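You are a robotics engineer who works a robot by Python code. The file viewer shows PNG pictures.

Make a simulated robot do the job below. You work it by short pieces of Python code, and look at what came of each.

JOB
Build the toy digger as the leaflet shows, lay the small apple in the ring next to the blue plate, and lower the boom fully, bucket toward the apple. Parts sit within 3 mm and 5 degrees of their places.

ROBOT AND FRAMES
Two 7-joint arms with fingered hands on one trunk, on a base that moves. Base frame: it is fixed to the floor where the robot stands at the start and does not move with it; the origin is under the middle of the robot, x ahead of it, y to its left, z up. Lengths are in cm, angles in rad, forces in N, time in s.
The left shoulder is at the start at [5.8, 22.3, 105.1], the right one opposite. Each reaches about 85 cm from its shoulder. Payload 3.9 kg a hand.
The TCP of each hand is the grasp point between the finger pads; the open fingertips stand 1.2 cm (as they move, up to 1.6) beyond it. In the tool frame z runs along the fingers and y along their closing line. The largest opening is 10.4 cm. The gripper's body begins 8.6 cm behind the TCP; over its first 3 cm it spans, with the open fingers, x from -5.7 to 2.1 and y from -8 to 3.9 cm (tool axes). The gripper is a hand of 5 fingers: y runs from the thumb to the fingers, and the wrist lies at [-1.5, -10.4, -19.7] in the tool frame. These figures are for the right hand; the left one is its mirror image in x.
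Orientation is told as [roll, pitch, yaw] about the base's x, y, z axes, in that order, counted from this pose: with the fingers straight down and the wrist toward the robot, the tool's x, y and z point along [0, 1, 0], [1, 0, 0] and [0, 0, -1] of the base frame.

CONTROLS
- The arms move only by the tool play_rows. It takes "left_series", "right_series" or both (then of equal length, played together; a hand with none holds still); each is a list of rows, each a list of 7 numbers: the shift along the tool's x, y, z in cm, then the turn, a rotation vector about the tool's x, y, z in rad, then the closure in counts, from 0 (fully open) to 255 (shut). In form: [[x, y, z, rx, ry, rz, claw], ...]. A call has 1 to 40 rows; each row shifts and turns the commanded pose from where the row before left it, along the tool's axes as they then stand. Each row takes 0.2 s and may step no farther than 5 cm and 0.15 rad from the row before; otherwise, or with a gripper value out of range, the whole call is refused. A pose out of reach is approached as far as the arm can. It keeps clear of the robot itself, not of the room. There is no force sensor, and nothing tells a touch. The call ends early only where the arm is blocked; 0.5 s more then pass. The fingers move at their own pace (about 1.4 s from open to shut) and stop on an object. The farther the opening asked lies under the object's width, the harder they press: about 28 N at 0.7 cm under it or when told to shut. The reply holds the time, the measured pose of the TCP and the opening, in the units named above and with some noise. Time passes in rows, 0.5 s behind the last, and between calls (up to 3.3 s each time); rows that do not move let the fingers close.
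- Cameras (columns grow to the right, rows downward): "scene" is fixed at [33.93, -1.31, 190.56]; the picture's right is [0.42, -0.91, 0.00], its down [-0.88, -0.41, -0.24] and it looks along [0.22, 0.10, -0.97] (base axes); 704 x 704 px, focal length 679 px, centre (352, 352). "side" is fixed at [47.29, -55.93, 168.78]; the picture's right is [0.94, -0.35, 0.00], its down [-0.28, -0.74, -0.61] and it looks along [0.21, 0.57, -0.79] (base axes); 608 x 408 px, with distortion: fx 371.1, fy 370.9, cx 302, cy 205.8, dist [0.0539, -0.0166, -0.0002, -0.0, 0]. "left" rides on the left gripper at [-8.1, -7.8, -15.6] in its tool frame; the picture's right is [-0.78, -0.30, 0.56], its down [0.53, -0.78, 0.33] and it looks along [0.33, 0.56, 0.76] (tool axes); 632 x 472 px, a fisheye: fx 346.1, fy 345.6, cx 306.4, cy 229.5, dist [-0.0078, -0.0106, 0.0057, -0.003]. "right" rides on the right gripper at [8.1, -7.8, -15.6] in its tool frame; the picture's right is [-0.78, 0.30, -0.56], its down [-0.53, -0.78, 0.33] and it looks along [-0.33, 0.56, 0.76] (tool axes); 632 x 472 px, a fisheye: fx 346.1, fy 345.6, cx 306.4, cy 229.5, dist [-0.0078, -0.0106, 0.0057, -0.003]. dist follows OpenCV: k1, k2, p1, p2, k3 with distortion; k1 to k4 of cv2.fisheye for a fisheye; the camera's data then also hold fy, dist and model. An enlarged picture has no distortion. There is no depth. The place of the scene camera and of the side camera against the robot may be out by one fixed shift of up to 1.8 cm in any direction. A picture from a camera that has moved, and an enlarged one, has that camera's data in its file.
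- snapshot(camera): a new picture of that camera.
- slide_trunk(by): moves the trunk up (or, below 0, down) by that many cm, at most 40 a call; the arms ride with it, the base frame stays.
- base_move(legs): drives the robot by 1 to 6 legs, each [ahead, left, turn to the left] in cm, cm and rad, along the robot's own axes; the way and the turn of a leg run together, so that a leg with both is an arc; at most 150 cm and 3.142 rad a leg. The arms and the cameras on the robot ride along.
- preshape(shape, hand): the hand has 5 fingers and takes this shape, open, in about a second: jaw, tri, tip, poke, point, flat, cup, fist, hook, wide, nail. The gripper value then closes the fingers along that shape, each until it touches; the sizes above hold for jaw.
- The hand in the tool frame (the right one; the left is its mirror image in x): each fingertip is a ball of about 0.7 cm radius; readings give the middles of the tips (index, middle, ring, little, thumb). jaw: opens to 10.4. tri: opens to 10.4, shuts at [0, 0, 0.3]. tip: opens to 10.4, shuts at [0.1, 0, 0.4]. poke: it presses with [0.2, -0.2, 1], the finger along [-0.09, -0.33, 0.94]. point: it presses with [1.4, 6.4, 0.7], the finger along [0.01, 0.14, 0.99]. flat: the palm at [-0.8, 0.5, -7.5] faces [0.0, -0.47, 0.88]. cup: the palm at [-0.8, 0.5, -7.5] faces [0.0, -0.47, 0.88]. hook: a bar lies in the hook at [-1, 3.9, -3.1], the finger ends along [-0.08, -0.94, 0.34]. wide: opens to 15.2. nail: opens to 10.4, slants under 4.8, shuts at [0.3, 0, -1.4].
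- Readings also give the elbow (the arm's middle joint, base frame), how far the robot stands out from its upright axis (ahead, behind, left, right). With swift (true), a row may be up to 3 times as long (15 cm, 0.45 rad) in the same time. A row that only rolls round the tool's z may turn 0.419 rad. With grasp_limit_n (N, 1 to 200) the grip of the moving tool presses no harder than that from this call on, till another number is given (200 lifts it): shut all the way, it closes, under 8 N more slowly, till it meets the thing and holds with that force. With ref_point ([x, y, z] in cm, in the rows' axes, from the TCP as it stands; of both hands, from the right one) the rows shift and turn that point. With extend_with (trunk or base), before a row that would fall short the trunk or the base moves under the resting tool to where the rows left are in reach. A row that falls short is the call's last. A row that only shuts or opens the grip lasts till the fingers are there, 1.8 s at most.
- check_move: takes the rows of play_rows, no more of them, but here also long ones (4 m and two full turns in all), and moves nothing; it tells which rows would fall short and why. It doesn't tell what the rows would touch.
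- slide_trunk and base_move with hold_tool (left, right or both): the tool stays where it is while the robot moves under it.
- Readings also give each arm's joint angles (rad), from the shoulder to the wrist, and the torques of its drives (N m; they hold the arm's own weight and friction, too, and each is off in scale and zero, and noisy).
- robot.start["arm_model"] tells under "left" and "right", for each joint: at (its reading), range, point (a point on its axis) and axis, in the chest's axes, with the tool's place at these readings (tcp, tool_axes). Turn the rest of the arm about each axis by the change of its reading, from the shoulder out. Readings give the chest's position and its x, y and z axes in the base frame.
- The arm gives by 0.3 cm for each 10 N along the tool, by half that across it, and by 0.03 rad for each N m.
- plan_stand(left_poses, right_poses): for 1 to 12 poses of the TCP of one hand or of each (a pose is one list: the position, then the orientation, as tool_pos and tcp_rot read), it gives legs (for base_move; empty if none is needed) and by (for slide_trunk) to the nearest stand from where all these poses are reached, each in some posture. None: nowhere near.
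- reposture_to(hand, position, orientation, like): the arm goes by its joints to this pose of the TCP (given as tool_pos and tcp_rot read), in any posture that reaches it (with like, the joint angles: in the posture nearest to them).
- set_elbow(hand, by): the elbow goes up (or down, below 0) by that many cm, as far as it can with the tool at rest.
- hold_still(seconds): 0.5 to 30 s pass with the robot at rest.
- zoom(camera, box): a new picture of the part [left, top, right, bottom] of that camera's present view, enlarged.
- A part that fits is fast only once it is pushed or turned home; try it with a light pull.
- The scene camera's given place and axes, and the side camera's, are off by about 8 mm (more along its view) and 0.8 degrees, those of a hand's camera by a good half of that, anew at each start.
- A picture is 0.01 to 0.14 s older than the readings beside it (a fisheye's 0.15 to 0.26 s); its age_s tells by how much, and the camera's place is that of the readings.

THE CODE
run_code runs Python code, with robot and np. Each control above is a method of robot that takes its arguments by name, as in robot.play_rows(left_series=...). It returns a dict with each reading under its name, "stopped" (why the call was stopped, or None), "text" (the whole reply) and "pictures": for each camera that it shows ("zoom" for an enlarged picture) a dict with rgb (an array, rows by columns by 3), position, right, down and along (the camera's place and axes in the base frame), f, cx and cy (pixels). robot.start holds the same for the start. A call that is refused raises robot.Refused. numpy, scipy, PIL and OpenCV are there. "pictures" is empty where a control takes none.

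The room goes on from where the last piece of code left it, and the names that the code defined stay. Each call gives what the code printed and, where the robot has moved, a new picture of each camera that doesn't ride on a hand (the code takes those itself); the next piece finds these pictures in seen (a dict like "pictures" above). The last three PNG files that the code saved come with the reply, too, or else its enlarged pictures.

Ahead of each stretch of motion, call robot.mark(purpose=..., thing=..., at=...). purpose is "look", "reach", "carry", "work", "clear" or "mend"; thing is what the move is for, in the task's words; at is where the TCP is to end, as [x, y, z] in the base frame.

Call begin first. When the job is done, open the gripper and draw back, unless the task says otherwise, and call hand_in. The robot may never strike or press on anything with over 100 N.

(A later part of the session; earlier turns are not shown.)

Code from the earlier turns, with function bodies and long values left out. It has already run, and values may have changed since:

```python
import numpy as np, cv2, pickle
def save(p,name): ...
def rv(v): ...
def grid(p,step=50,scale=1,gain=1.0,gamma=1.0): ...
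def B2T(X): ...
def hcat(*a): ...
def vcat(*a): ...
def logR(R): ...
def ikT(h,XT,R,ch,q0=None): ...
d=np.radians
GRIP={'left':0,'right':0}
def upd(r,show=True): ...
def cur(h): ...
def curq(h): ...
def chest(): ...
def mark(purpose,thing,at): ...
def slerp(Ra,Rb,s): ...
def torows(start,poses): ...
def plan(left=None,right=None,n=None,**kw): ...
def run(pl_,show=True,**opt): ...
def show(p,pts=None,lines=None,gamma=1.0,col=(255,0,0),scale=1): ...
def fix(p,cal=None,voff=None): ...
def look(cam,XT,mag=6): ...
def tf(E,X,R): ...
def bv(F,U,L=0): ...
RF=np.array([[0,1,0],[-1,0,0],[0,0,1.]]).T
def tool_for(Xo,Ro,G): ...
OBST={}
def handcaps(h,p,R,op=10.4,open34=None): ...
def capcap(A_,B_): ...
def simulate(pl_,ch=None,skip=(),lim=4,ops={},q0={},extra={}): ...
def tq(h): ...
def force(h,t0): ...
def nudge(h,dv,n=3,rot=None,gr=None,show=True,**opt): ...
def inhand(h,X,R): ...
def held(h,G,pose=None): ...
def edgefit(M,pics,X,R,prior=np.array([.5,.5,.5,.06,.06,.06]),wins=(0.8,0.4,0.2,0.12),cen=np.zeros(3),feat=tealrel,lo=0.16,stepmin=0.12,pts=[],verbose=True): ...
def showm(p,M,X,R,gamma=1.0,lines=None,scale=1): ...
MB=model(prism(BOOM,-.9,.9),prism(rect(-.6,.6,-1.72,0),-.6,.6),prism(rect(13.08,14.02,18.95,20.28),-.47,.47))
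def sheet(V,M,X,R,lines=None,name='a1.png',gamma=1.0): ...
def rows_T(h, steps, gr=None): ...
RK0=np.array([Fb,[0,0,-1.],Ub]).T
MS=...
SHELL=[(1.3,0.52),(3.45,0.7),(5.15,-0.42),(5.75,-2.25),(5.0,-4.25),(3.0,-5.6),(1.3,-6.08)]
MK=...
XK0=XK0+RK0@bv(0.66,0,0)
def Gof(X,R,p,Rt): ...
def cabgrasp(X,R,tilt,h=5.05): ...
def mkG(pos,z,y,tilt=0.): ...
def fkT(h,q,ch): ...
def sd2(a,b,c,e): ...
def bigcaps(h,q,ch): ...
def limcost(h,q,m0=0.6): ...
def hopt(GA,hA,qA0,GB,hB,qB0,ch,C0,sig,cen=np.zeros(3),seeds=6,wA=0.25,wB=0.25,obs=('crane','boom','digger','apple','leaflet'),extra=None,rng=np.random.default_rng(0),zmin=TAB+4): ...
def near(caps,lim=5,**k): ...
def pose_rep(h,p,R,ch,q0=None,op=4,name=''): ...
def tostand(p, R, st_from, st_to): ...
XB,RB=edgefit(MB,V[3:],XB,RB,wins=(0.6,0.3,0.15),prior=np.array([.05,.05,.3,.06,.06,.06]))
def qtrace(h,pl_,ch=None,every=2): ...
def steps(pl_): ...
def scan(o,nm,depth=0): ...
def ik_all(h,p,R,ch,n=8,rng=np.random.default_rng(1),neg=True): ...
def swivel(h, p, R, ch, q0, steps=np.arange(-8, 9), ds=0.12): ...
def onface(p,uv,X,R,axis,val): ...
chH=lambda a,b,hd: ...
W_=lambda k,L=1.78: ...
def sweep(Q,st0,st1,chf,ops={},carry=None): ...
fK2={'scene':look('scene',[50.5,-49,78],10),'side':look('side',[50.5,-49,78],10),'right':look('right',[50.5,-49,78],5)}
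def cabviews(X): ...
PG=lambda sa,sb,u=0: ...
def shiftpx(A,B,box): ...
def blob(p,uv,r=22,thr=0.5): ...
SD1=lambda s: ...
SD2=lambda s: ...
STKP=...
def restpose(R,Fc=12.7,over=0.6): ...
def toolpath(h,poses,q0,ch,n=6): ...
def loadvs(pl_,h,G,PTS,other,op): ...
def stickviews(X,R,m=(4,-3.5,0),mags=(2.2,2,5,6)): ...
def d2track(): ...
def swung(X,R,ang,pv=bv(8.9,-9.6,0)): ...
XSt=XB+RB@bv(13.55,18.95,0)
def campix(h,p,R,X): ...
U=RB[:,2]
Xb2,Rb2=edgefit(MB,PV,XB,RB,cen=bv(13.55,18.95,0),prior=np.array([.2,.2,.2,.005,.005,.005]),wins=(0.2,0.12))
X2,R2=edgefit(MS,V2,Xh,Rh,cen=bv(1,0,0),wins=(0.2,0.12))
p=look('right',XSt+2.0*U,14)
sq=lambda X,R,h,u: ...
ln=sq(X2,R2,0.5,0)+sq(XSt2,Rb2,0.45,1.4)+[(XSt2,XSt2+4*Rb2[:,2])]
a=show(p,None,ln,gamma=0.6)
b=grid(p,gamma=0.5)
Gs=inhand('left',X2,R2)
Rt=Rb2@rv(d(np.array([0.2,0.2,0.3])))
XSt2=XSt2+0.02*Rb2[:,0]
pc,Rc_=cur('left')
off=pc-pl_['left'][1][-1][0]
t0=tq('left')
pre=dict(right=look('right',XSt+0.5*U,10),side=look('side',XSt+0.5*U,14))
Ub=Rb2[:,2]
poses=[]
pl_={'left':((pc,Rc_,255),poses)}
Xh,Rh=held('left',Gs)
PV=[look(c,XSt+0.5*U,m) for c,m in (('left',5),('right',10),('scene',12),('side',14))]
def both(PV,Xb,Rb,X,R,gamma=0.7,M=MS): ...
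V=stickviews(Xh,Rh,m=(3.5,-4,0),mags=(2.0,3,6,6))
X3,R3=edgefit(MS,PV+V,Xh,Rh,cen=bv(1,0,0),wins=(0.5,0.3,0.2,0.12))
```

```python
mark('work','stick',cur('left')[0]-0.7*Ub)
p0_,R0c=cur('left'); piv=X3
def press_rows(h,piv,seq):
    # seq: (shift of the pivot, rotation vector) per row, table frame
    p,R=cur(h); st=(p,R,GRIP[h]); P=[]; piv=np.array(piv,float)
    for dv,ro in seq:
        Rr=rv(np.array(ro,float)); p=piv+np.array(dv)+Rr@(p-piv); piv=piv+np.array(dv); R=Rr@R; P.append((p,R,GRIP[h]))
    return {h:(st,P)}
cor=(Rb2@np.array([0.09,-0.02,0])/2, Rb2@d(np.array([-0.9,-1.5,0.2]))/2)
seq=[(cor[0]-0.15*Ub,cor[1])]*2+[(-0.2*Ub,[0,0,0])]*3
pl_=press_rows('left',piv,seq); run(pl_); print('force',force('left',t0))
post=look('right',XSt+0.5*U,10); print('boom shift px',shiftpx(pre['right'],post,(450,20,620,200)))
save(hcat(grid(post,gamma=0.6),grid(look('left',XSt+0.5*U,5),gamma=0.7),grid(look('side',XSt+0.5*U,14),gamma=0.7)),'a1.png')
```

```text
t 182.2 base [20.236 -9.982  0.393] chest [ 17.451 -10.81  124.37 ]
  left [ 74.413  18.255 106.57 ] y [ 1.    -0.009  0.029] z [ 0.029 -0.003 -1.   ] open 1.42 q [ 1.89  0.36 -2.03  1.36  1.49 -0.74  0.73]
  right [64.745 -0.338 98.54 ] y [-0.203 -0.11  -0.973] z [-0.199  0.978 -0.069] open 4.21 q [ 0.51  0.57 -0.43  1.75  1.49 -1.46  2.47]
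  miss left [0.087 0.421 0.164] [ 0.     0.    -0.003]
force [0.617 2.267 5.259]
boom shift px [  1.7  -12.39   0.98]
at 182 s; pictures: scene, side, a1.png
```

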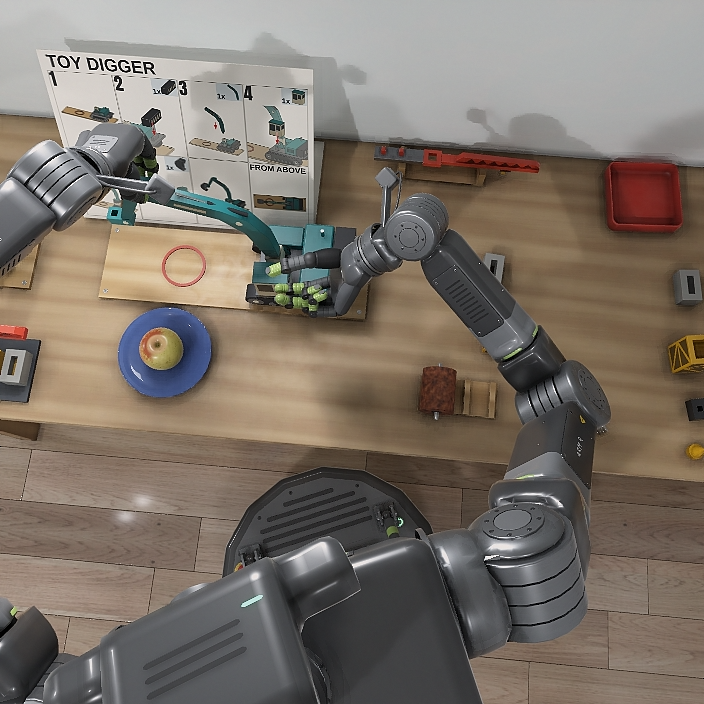

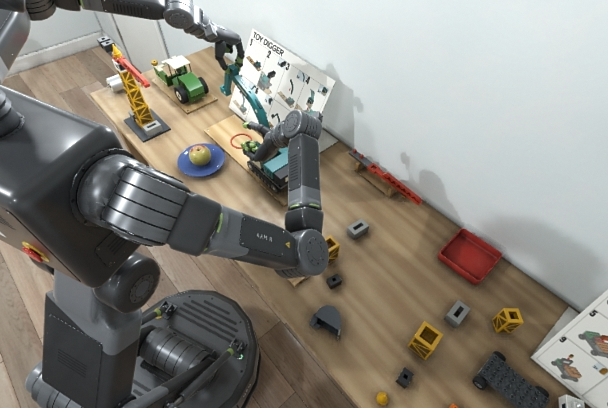

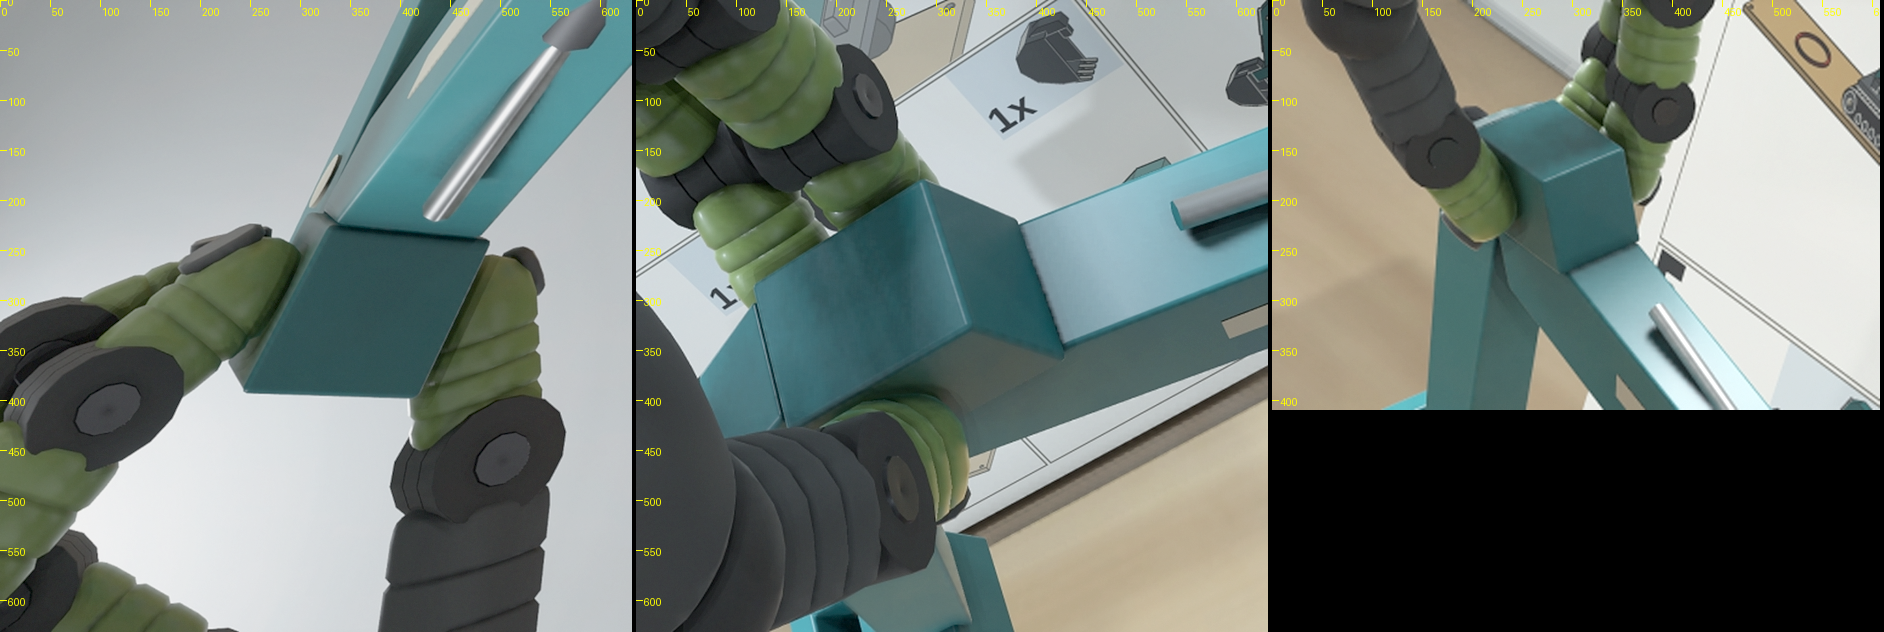

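```python
pS=cur('left')[0].copy()
nudge('left',np.array([0.0,0.05,0.62]),n=3); print('force',force('left',t0))
post2=look('right',XSt+0.5*U,10); print('boom shift px',shiftpx(pre['right'],post2,(450,20,620,200)),'socket vs seated',shiftpx(post,post2,(250,300,420,420)))
save(hcat(grid(post2,gamma=0.6),grid(look('left',XSt+0.5*U,5),gamma=0.7),grid(look('side',XSt+0.5*U,14),gamma=0.7)),'a1.png')
```

```text
t 183.2 left [ 74.524  18.096 106.66 ] moved [ 0.111 -0.159  0.09 ] turned [0.002 0.004 0.002] open 1.38
force [ 0.43   0.578 -3.021]
boom shift px [-1.11 -9.7   0.98] socket vs seated [-7.14  5.76  1.  ]
at 183 s; pictures: scene, side, a1.png
```

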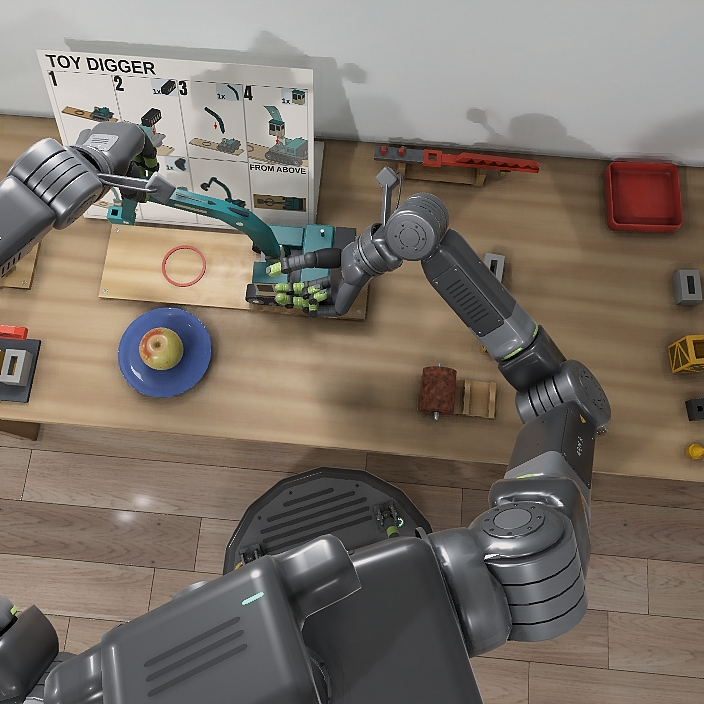

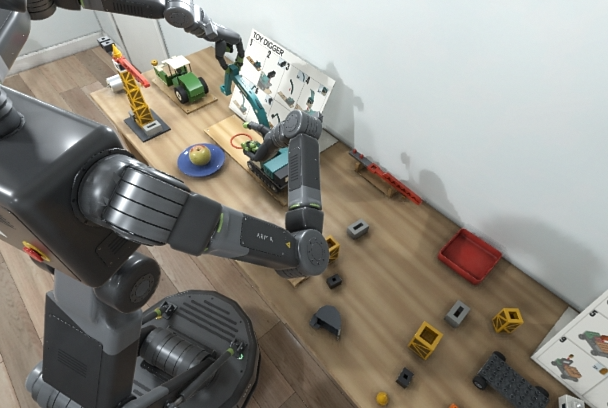

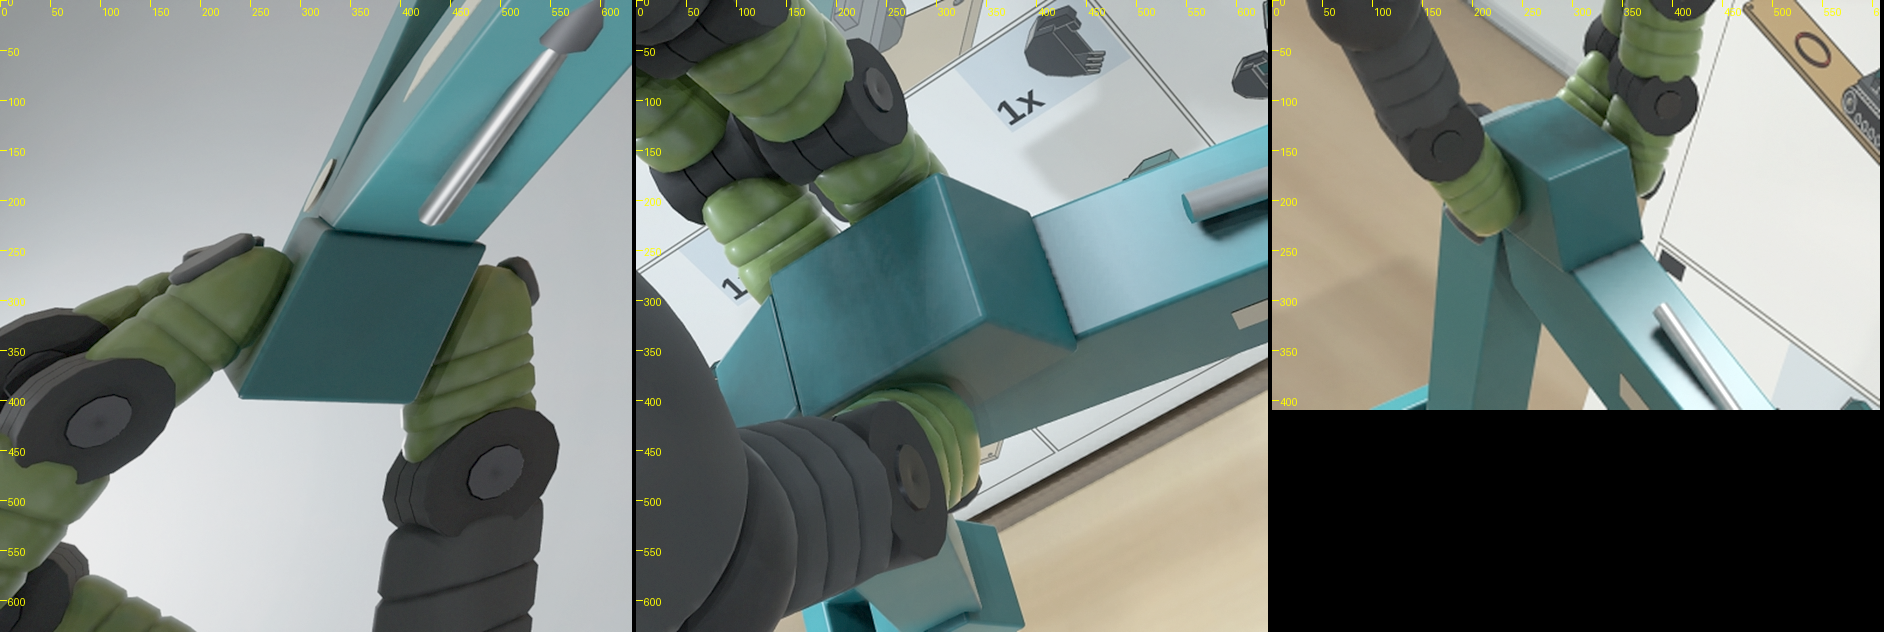

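```python
print(SHELL); print(XK0,RK0, type(fK2), list(fK2.keys()) if isinstance(fK2,dict) else len(fK2))
KV=[look(c,XK0+RK0@bv(3,-2.5,0),m) for c,m in (('scene',9),('side',9))]
ims=[showm(p,MK,XK0,RK0,gamma=0.6) for p in KV]
save(hcat(*ims),'a1.png')
old=list(fK2.values()) if isinstance(fK2,dict) else fK2
save(hcat(*[grid(p,gamma=0.6) for p in old[:3]]),'a2.png')
```

```text
[(1.3, 0.52), (3.45, 0.7), (5.15, -0.42), (5.75, -2.25), (5.0, -4.25), (3.0, -5.6), (1.3, -6.08)]
[ 48.337 -47.217  78.25 ] [[ 0.961  0.    -0.278]
 [ 0.278  0.     0.961]
 [ 0.    -1.    -0.   ]] <class 'dict'> ['scene', 'side', 'right']
at 183 s; pictures: a1.png, a2.png
```

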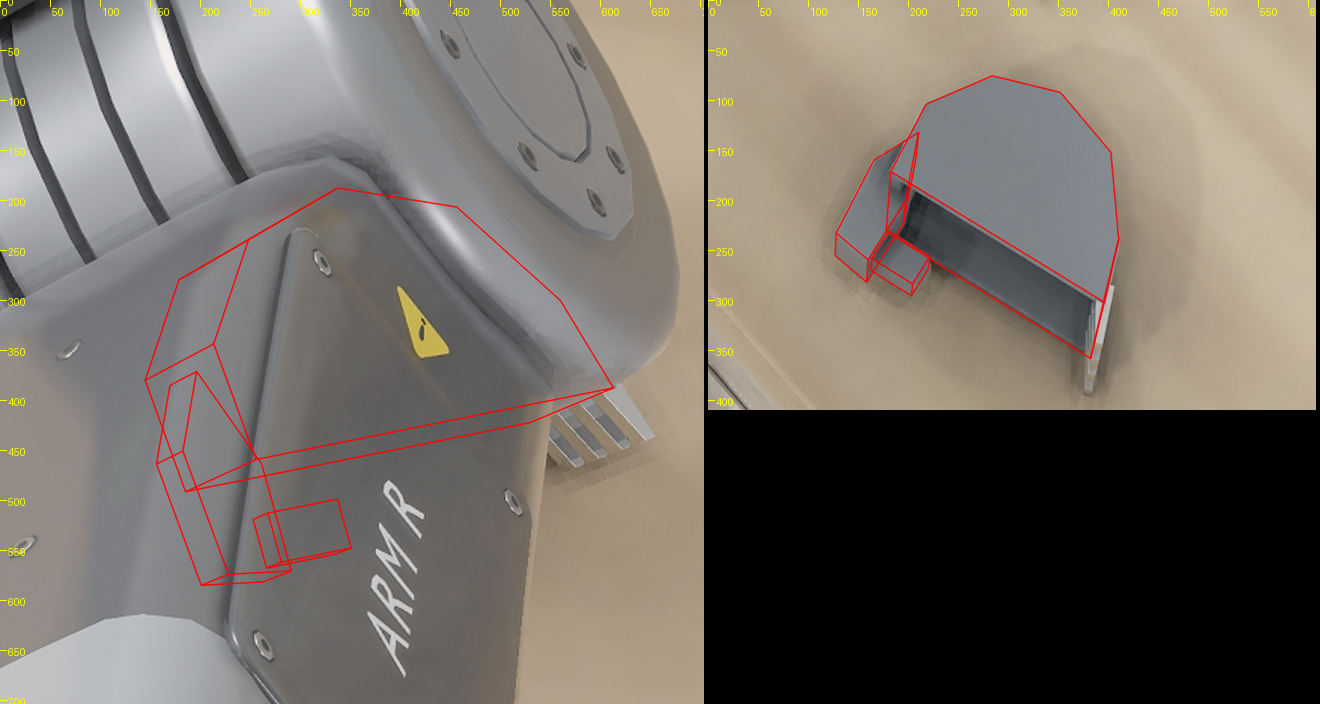

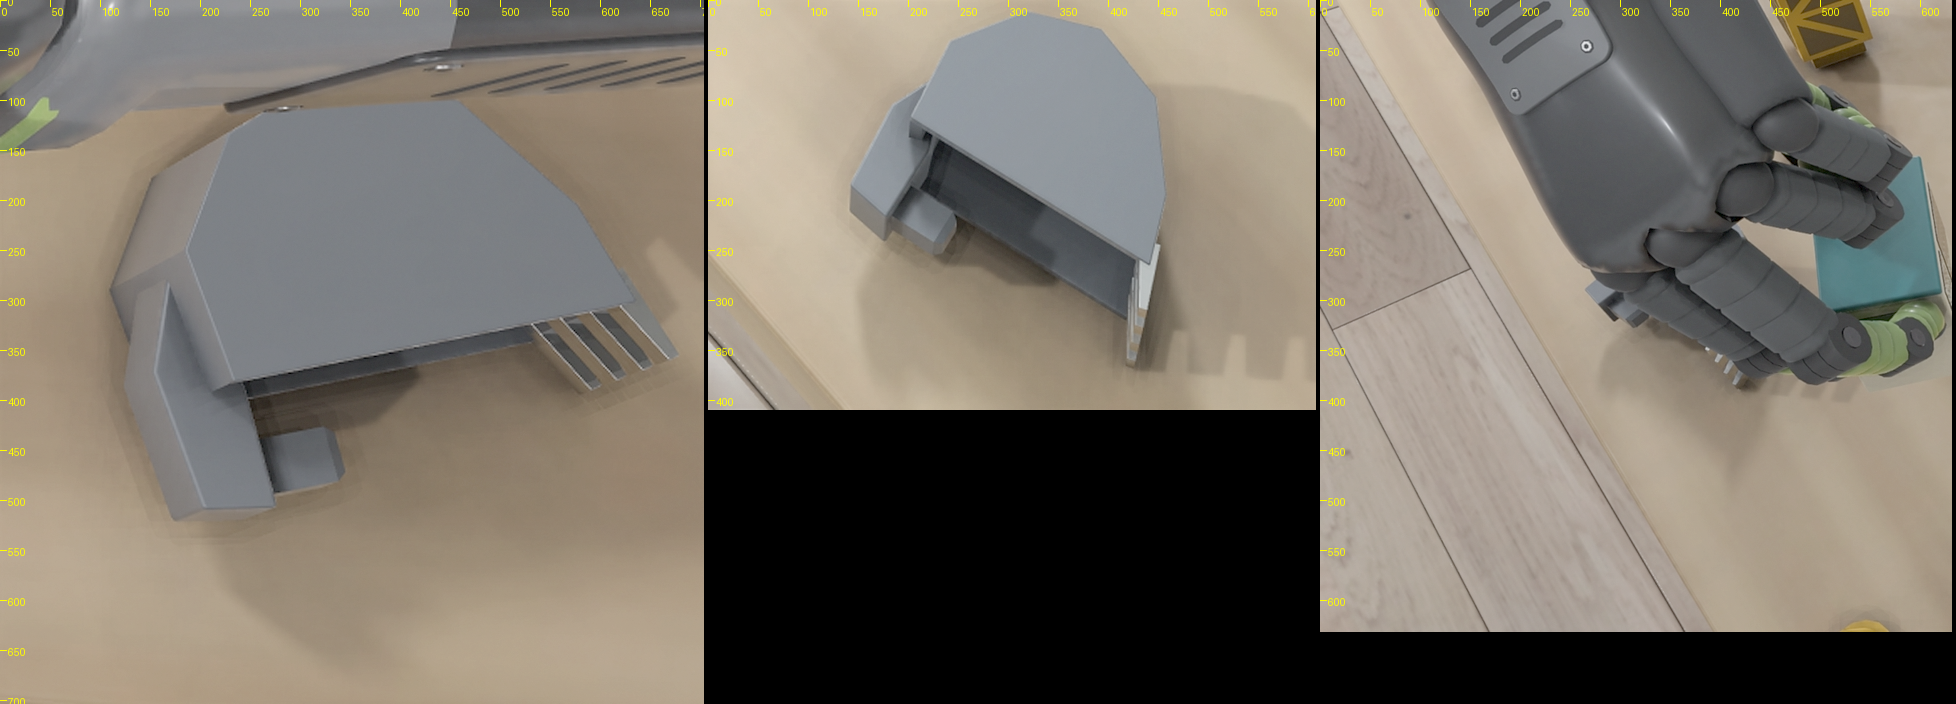

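```python
sn=lambda a:np.sin(d(a)); cs=lambda a:np.cos(d(a))
vs=np.unique(np.round(np.array([e[0] for e in MK[1]]+[e[1] for e in MK[1]]),2),axis=0); print([tuple(v) for v in vs if abs(v[1])<0.9 and v[1]>0.5])
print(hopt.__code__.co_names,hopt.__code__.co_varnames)
I3=np.eye(3); O=np.zeros(3)
def GA_(tilt,sgn,lean=10,pos=(1.55,-2.3,-0.3)):
    y=np.array([-sn(lean),cs(lean),0])*sgn; f=np.array([cs(lean),sn(lean),0]); z=sn(tilt)*f+cs(tilt)*np.array([0,0,1.])
    return mkG(tuple(np.array(pos)-0.7*z),tuple(z),tuple(y))
def GB_(tilt,pos=(3.0,-1.8,0)):
    z=np.array([-sn(tilt),-cs(tilt),0]); return mkG(tuple(np.array(pos)-0.6*z),tuple(z),(0,0,-1))
for sgn in (-1,1):
  for ta in (20,35,45):
    for tb in (0,10,20):
        out=[]
        for pb in ((2.9,-1.5,0),(3.4,-1.8,0)):
            A=tool_for(O,I3,GA_(ta,sgn)); B=tool_for(O,I3,GB_(tb,pb))
            out.append([capcap(handcaps('right',*A,oa),handcaps('left',*B,ob)) for oa,ob in ((7.2,4.4),(7.2,6.4),(9.2,4.4))])
        print(sgn,ta,tb,[[ (float(x[0]),x[1][:5],x[2][:5]) for x in o] for o in out])
```

```text
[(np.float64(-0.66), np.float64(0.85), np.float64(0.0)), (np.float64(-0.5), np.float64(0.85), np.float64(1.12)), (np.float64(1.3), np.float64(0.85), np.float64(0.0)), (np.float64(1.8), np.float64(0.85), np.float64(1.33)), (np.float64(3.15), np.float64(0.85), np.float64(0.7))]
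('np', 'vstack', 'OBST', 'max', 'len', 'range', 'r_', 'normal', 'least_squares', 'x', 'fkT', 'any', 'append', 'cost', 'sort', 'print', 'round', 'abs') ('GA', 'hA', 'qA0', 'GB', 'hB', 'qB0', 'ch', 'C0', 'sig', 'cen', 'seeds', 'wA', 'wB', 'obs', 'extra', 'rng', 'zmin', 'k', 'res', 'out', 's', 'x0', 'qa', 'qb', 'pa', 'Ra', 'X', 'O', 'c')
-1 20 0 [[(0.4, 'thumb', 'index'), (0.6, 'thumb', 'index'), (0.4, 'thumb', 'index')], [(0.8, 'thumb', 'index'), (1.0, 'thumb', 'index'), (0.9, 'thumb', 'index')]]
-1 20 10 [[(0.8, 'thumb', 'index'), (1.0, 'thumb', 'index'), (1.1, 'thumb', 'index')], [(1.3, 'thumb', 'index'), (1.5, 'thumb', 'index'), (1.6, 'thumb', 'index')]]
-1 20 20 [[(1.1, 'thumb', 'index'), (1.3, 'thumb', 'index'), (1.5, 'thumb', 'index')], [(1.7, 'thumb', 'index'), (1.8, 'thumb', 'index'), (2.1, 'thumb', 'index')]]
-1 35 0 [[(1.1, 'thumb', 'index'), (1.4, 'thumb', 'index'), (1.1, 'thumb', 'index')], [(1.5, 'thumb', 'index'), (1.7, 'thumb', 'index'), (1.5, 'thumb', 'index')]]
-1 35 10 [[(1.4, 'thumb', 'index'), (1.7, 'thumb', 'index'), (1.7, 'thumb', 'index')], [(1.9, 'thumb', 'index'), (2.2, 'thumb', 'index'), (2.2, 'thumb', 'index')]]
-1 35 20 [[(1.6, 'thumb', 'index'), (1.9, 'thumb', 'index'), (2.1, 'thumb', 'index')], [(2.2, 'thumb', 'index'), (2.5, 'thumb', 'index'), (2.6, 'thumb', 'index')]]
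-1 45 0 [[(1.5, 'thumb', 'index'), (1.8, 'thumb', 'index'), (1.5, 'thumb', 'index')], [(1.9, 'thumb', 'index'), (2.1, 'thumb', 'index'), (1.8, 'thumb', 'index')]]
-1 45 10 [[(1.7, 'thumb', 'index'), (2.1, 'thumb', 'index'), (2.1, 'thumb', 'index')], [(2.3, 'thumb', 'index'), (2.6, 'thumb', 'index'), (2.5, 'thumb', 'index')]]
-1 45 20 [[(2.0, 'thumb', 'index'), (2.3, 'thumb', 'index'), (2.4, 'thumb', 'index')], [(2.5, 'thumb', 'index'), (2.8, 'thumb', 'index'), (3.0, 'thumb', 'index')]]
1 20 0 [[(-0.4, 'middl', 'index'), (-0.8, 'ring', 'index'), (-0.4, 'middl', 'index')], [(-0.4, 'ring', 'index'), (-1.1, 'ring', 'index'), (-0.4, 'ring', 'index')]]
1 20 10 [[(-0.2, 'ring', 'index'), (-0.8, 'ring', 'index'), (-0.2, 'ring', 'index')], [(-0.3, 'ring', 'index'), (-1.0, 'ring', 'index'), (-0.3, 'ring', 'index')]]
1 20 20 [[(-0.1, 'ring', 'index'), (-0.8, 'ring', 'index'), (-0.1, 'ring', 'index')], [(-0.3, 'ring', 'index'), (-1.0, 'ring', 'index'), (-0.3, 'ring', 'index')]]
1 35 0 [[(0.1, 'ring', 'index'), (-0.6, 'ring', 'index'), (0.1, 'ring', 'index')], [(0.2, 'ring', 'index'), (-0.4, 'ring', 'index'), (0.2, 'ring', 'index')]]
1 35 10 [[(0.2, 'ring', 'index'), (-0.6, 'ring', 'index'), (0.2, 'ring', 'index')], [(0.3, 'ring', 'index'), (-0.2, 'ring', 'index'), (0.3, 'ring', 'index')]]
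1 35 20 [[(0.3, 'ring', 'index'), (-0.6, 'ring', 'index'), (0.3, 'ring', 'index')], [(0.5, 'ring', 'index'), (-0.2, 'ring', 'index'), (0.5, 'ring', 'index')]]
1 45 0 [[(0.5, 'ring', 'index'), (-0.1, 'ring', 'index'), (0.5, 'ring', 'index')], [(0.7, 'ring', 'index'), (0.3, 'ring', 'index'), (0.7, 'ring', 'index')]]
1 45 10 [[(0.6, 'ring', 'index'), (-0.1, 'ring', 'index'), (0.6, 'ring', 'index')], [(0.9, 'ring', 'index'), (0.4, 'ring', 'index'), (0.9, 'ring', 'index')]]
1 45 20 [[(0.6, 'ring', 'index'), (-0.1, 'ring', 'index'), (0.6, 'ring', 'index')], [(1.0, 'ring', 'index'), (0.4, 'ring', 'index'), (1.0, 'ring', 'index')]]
at 183 s; pictures: none, as the robot has not moved
```

```python
ch=chest()
XS1=XSt2+np.array([0,0.2,-0.13]); RS1=Rb2
OBST['stick']=XS1+STKP@RS1.T
XKt=XS1+RS1@bv(8.75,-8.62,0); print(XKt)
for ta in (25,35,45):
    p,R=tool_for(XK0,RK0,GA_(ta,-1)); print('pick',ta,p,R[:,1],R[:,2])
    for q in ik_all('right',p,R,ch)[:3]:
        print('   ',q if not isinstance(q,tuple) else q)
for tb in (0,10,20):
    p,R=tool_for(XKt,RS1,GB_(tb,(3.0,-1.6,0))); pose_rep('left',p,R,ch,curq('left'),op=4.4,name='ins%d'%tb)
```

```text
[74.705 25.69  96.179]
pick 25 [ 50.199 -49.126  79.184] [ 0.44  -0.898 -0.   ] [ 0.379  0.186 -0.906]
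    (array([-0.866, -0.019,  0.624,  2.202, -0.008, -0.798,  1.359]), np.float64(0.2862578680586422), array([  7.454, -39.572, 102.059]))
    (array([ 0.884, -0.146,  2.412,  2.202,  0.306, -1.403, -0.941]), np.float64(0.1537103512447766), array([ 50.547, -17.648, 102.464]))
    (array([-0.183,  1.544, -1.324,  2.202, -0.355, -1.331, -2.881]), np.float64(0.12113927832584626), array([ 41.826, -60.271, 121.522]))
pick 35 [ 50.104 -49.172  79.123] [ 0.44  -0.898  0.   ] [ 0.515  0.253 -0.819]
    (array([ 2.595,  1.663,  2.102,  2.133, -0.58 , -1.381, -2.701]), np.float64(0.30072777231993975), array([ 40.305, -60.644, 119.849]))
    (array([-0.858, -0.128,  0.702,  2.133,  0.182, -0.543,  1.212]), np.float64(0.27338427932697346), array([  6.329, -36.318, 102.038]))
pick 45 [ 50.02  -49.213  79.045] [ 0.44  -0.898  0.   ] [ 0.635  0.311 -0.707]
    (array([-0.145,  1.419, -1.539,  2.038, -0.736, -1.497, -2.483]), np.float64(0.4750625501364314), array([ 40.738, -60.052, 117.54 ]))
    (array([ 0.503, -0.288,  2.26 ,  2.038,  0.762, -1.46 , -0.544]), np.float64(0.11295715409616874), array([ 39.569, -17.378,  95.835]))
ins0 left q [ 1.36  0.51 -1.5   1.1   1.3  -0.78  0.25] err 0.00 margin 0.91 elbow [ 34.  35. 118.] {'stick': (1.5, 'indextip')}
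ins10 left q [ 1.31  0.51 -1.4   0.99  1.54 -0.79  0.04] err 0.00 margin 0.91 elbow [ 34.  35. 117.] {'crane': (4.6, 'fore'), 'stick': (1.5, 'indextip')}
ins20 left q [ 1.24  0.47 -1.23  0.84  1.71 -0.87 -0.15] err 0.00 margin 0.80 elbow [ 34.  34. 115.] {'crane': (2.4, 'fore'), 'stick': (1.5, 'indextip')}
at 183 s; pictures: none, as the robot has not moved
```

```python
GAk=GA_(35,-1); GBk=GB_(5,(3.0,-1.6,0))
pP,RP=tool_for(XK0,RK0,GAk); qP,e,m,el=ikT('right',pP,RP,ch,np.array([-0.858,-0.128,0.702,2.133,0.182,-0.543,1.212])); print(qP,m,el)
for s in swivel('right',pP,RP,ch,qP)[::2]: print(s)
pI,RI=tool_for(XKt,RS1,GBk); qI=ikT('left',pI,RI,ch,curq('left'))[0]
out=hopt(GAk,'right',qP,GBk,'left',qI,ch,np.array([55,0,98.]),np.array([8,15,8.]),cen=bv(3,-2.5,0),seeds=6,obs=('crane','boom','digger','apple','leaflet','cab','stick'))
print(type(out),len(out)); print(out[0])
```

```text
[-0.868 -0.117  0.691  2.133  0.164 -0.54   1.242] 0.2839168434998487 [  6.254 -36.734 102.239]
(-5, array([-1.113,  0.288,  0.404,  2.133, -0.41 , -0.61 ,  2.195]), np.float64(0.03926238230733814), array([  8.089, -49.609, 109.109]))
(-3, array([-1.022,  0.108,  0.515,  2.133, -0.192, -0.544,  1.815]), np.float64(0.12990859299427737), array([  6.314, -44.335, 106.133]))
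(-1, array([-0.924, -0.045,  0.629,  2.133,  0.046, -0.53 ,  1.432]), np.float64(0.22822547112364666), array([  5.97 , -39.277, 103.493]))
(1, array([-0.805, -0.187,  0.761,  2.133,  0.277, -0.562,  1.054]), np.float64(0.2146690830652133), array([  6.864, -34.127, 101.003]))
(3, array([-0.648, -0.322,  0.932,  2.133,  0.472, -0.643,  0.693]), np.float64(0.07927314677845343), array([  9.258, -28.692,  98.605]))
cost 0.16 C [55.  1. 98.] F [0.77 0.59 0.24] U [ 0.07 -0.46  0.89] 
    qA [-0.21  0.19 -0.04  1.94  1.61 -1.12  1.66] qB [ 1.58  0.19 -1.68  1.82  1.31 -1.31  0.39] dA 1.4 dB 0.8
cost 0.26 C [56.  2. 97.] F [ 0.53  0.82 -0.21] U [0.21 0.11 0.97] 
    qA [ 0.25  0.51 -0.35  1.95  1.47 -1.42  2.27] qB [ 1.25  0.52 -1.37  1.85  1.39 -1.09  0.4 ] dA 1.3 dB 0.8
cost 0.58 C [59.  2. 95.] F [0.47 0.47 0.75] U [-0.87  0.1   0.48] 
    qA [-0.32  0.17 -0.25  2.03  0.84 -0.31  1.15] qB [ 0.39  0.62 -0.93  2.06  0.86 -0.33 -0.98] dA 0.9 dB 1.1
<class 'list'> 6
(np.float64(0.15754532606397142), array([53.221, -2.331, 99.104]), array([[ 0.767, -0.637,  0.073],
       [ 0.594,  0.663, -0.455],
       [ 0.242,  0.392,  0.887]]), array([-0.211,  0.19 , -0.043,  1.936,  1.609, -1.118,  1.658]), array([ 1.581,  0.195, -1.679,  1.822,  1.306, -1.305,  0.389]))
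at 183 s; pictures: none, as the robot has not moved
```

```python
p_,R_=cur('left'); mark('clear','stick',p_+np.array([-1,0,5.0]))
tl=lambda v:[float(x) for x in R_.T@np.array(v,float)]
rows=[tl([0,0.05,-0.24])+[0,0,0,255],[0,0,0,0,0,0,165],tl([0,0,1.0])+[0,0,0,150],tl([-0.2,0,2.0])+[0,0,0,130],tl([-0.8,0,2.0])+[0,0,0,110]]
r=robot.play_rows(left_series=rows); GRIP['left']=110; upd(r)
post3=look('right',XSt+0.5*U,10); print('boom shift px',shiftpx(pre['right'],post3,(450,20,620,200)),'socket vs seated',shiftpx(post,post3,(270,260,420,420)))
V=stickviews(XS1,RS1,m=(3.5,-4,0),mags=(2.5,3,6,6)); X4,R4=edgefit(MS,V,XS1,RS1,cen=bv(4,-3.5,0),wins=(0.5,0.3,0.2,0.12))
print(X4,np.degrees(logR(RF.T@R4)),'boom',np.degrees(logR(RF.T@RB)))
sheet(V,MS,X4,R4,name='a2.png')
save(hcat(grid(post3,gamma=0.6),grid(look('left',XSt+0.5*U,6),gamma=0.7),grid(look('side',XSt+0.5*U,14),gamma=0.7)),'a1.png')
```

```text
t 185.6 base [20.246 -9.986  0.391] chest [ 17.518 -10.771 124.6  ]
  left [ 73.343  17.992 111.51 ] y [ 1.    -0.007  0.029] z [ 0.029 -0.    -1.   ] open 5.78 q [ 1.97  0.4  -1.99  1.4   1.56 -0.82  0.69]
  right [64.759 -0.386 98.54 ] y [-0.204 -0.11  -0.973] z [-0.199  0.978 -0.068] open 4.21 q [ 0.51  0.57 -0.43  1.74  1.49 -1.46  2.47]
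boom shift px [-1.94 -4.04  0.96] socket vs seated [2.12 9.22 0.93]
fit shift [-0.108  0.114  0.1  ] turn deg [-0.369  1.434 -0.35 ] [('left', 82, 0.071), ('right', 114, 0.037), ('scene', 94, 0.024), ('side', 129, 0.045)]
   sd [0.008 0.01  0.013] [0.077 0.196 0.303]
[ 74.163  17.425 105.253] [-0.372  2.607 -1.819] boom [-0.911  2.093 -1.23 ]
at 186 s; pictures: scene, side, a2.png, a1.png
```

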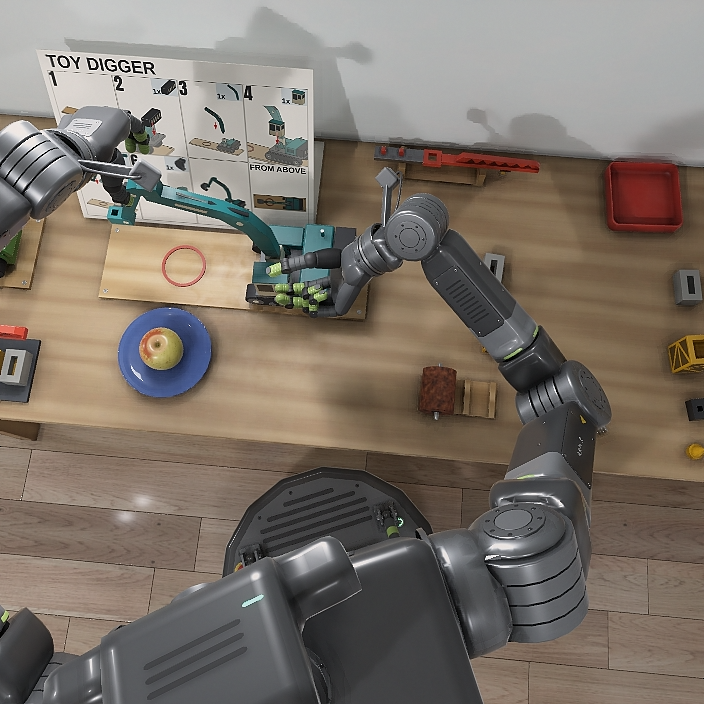

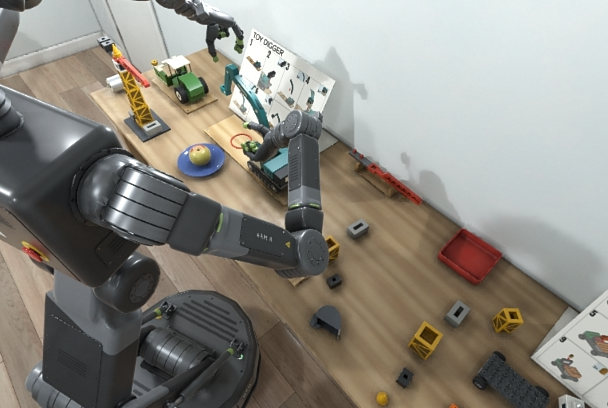

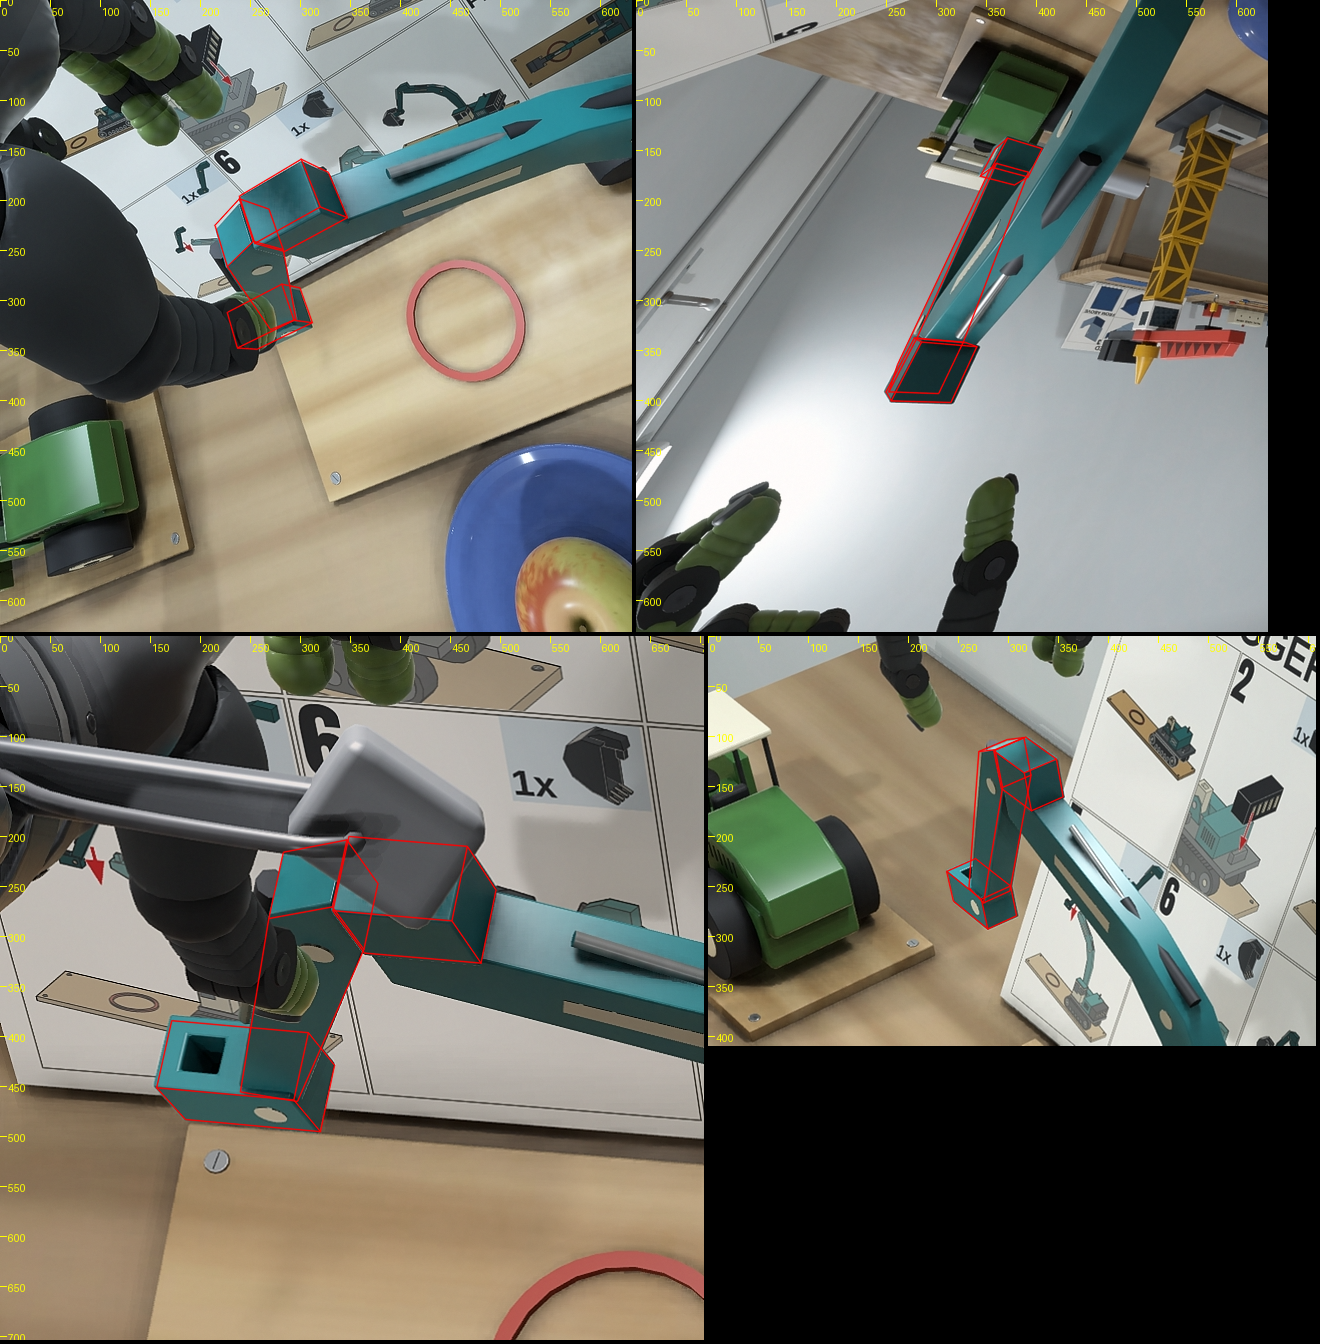

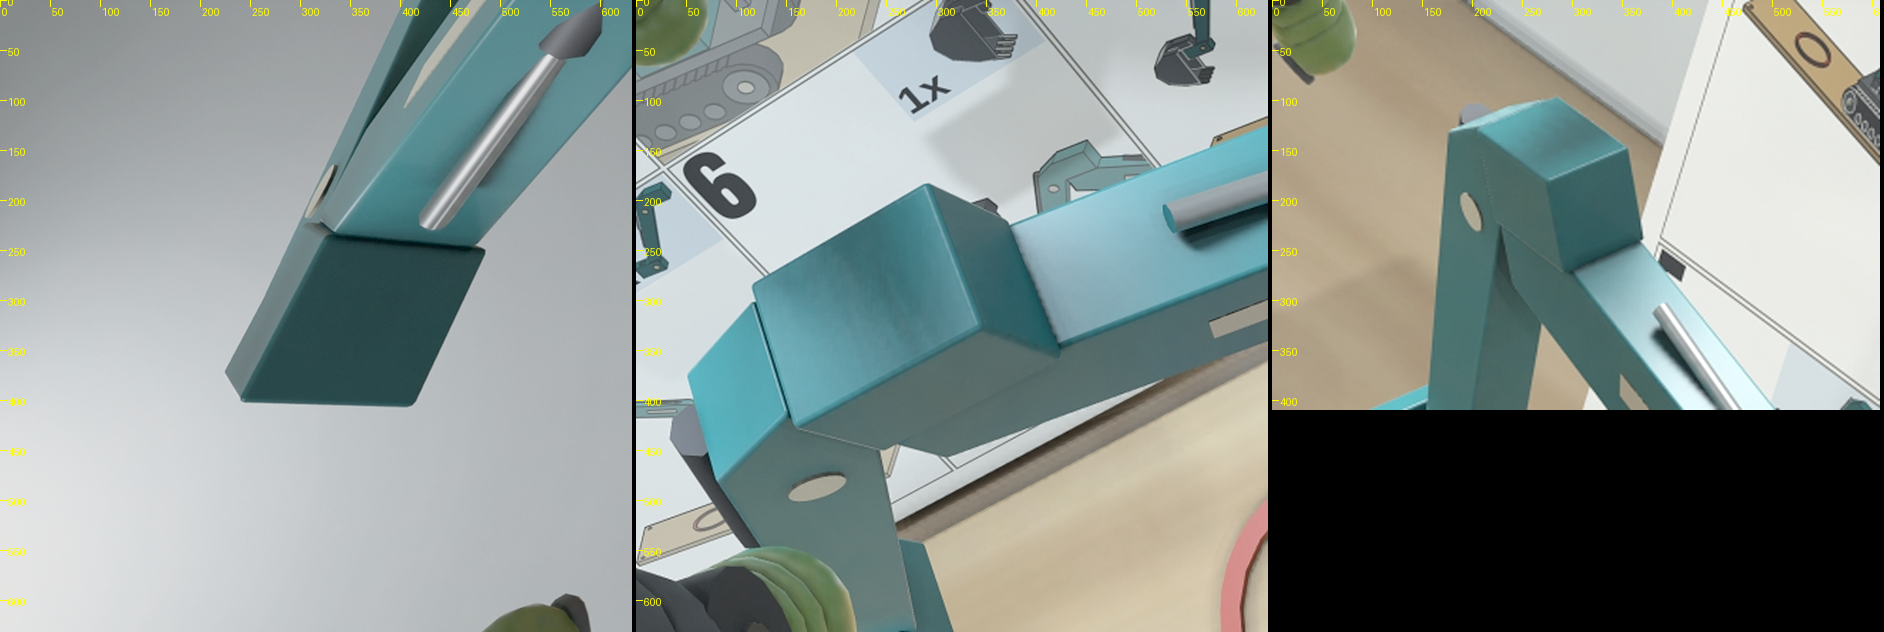

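```python
XS1,RS1=X4,R4; OBST['stick']=XS1+STKP@RS1.T; XKt=XS1+RS1@bv(8.75,-8.62,0); print(XKt)
for k,v in OBST.items(): print(k,v.min(0).round(0),v.max(0).round(0))
pr,Rr=cur('right'); print('angle',np.degrees(np.linalg.norm(logR(Rr.T@RP))))
pre_=pP-7*RP[:,2]
wp=[(np.array([58,-18,98.5]),slerp(Rr,RP,0.36),100),(np.array([48,-44,92.]),slerp(Rr,RP,0.88),20),(pre_,RP,10,1.2)]
pl_=plan(right=wp,v=4.0,w=0.13); simulate(pl_); steps(pl_); qtrace('right',pl_); print(robot.check_move(right_series=torows(*pl_['right']))['text'])
```

```text
[74.491 25.768 96.245]
crane [48. 31. 76.] [ 59.  62. 112.]
leaflet [82. -2. 76.] [ 97.  40. 103.]
digger [ 68. -10.  77.] [80.  8. 88.]
tower1 [ 62. -38.  76.] [ 67. -33.  84.]
tower2 [ 60. -71.  76.] [ 66. -65.  87.]
roller [ 51. -36.  76.] [ 60. -23.  82.]
apple [55. 18. 77.] [62. 24. 83.]
smallblack [ 59. -44.  76.] [ 64. -40.  79.]
cw [ 68. -10.  82.] [80. -7. 86.]
boom [73.  2. 85.] [ 75.  19. 107.]
cab [68. -0. 82.] [72.  5. 88.]
stick [73. 16. 94.] [ 75.  27. 107.]
angle 94.2495132171643
sim right 17 rows err 16.15 margin 0.00 [ 1.59  2.54 -2.57  2.31 -0.69 -0.77  2.84] elbow [ 12. -58. 123.]
  near: {} arm-arm (np.float64(20.3), 'thumbtip', 'thumbtip', 0)
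right 17 max step 3.92 cm 0.123 rad
0 [64. -2. 99.] [ 0.63  0.78 -0.69  1.79  1.63 -1.25  2.49] m 0.51 e 0.00 [ 52. -45. 106.]
2 [62. -8. 99.] [ 0.69  1.06 -0.84  2.04  1.58 -1.15  2.59] m 0.41 e 0.00 [ 51. -51. 112.]
4 [ 59. -15.  98.] [ 0.63  1.32 -0.84  2.3   1.42 -1.14  2.69] m 0.22 e 0.00 [ 48. -57. 118.]
6 [ 56. -23.  97.] [ 0.53  1.6  -0.88  2.5   1.19 -1.04  2.78] m 0.01 e 0.00 [ 43. -60. 125.]
8 [ 54. -30.  96.] [ 1.01  1.84 -1.59  2.51  0.8  -1.03  2.83] m 0.00 e 10.97 [ 36. -62. 128.]
10 [ 51. -37.  94.] [ 1.33  2.15 -2.16  2.51  0.35 -1.04  2.68] m 0.00 e 16.15 [ 25. -62. 127.]
12 [ 48. -44.  92.] [ 1.34  2.33 -2.46  2.51 -0.19 -0.93  2.76] m 0.00 e 8.54 [ 19. -61. 128.]
14 [ 47. -48.  87.] [ 1.46  2.4  -2.57  2.43 -0.56 -0.88  2.89] m 0.00 e 9.26 [ 17. -60. 126.]
16 [ 46. -51.  85.] [ 1.59  2.54 -2.57  2.31 -0.69 -0.77  2.84] m 0.00 e 14.41 [ 12. -58. 123.]
right hand would fall short: row 8, 9, 10, 11, 12, 13, 14, 15, 16, 17 (row 8: joint 4 at its end (1 is at the shoulder); short by 3.6 cm and 0.105 rad; another posture of the arm reaches the last pose; with extend_with the robot looks for a place from which the rows are in reach)
right fingertips at the last pose, as now bent (base frame): [[64.0, -32.7, 84.9], [63.0, -33.8, 83.8], [57.2, -34.8, 87.7], [56.2, -35.7, 87.6], [59.3, -29.4, 84.4]]
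at 186 s; pictures: scene, side
```

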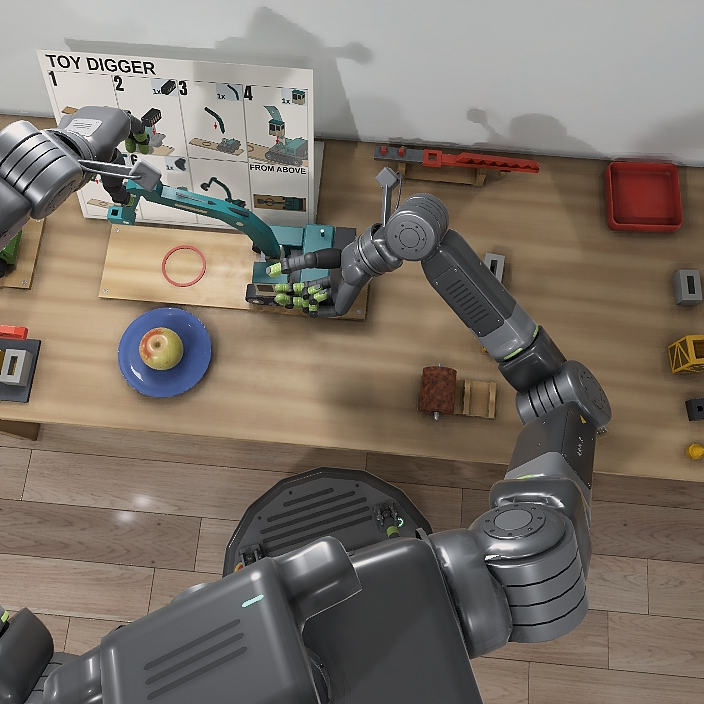

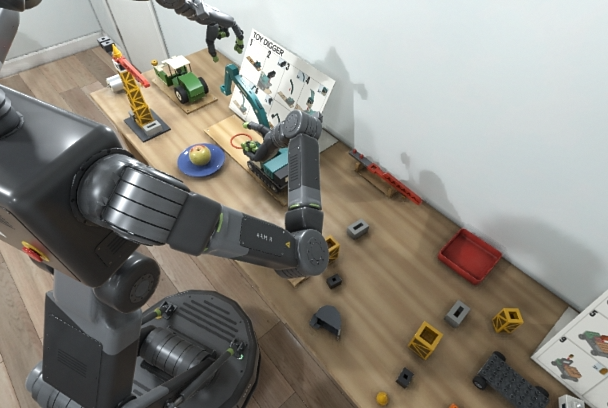

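```python
def jpath(h,qs,n,ch):
    out=[]
    for qa,qb in zip(qs[:-1],qs[1:]):
        for f in np.linspace(0,1,n+1)[1:]:
            out.append(fkT(h,qa*(1-f)+qb*f,ch)[:2])
    return out
ch=chest()
for ta in (25,30,35):
    G=GA_(ta,-1); p,R=tool_for(XK0,RK0,G); pre_=p-3.0*R[:,2]+np.array([0,0,2.8])
    q,e,m,el=ikT('right',pre_,R,ch,qP); print(ta,pre_,q,e,m,el)
GAk=GA_(33,-1); pP,RP=tool_for(XK0,RK0,GAk); pre_=pP-3.0*RP[:,2]+np.array([0,0,2.8]); qpre=ikT('right',pre_,RP,ch,qP)[0]
J=jpath('right',[curq('right'),qpre],6,ch)
for p,R in J: print(p.round(1),R[:,1].round(2),R[:,2].round(2))
```

```text
25 [ 49.061 -49.684  84.703] [-0.876 -0.096  0.772  2.364  0.169 -0.915  1.176] 0.0007533953077167703 0.1491550923284679 [  6.284 -37.568 102.66 ]
30 [ 48.803 -49.81   84.554] [-0.913 -0.128  0.783  2.329  0.241 -0.771  1.171] 0.0007323463300320097 0.18385641208828218 [  5.207 -36.916 103.63 ]
35 [ 48.559 -49.93   84.381] [-0.945 -0.151  0.787  2.287  0.322 -0.629  1.153] 0.0007014082855442228 0.2067801488294978 [  4.37  -36.454 104.485]
[65.1 -0.7 97. ] [ 0.01  0.05 -1.  ] [-0.1   0.99  0.05]
[66.2 -4.5 94.1] [ 0.24  0.06 -0.97] [0.05 1.   0.07]
[ 66.4 -12.2  89.8] [ 0.43 -0.13 -0.9 ] [ 0.24  0.97 -0.02]
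[ 64.  -23.2  85.3] [ 0.5  -0.45 -0.74] [ 0.42  0.87 -0.25]
[ 57.9 -36.5  82.7] [ 0.47 -0.77 -0.43] [ 0.53  0.64 -0.56]
[ 48.7 -49.9  84.5] [ 0.44 -0.9  -0.  ] [ 0.49  0.24 -0.84]
at 186 s; pictures: none, as the robot has not moved
```

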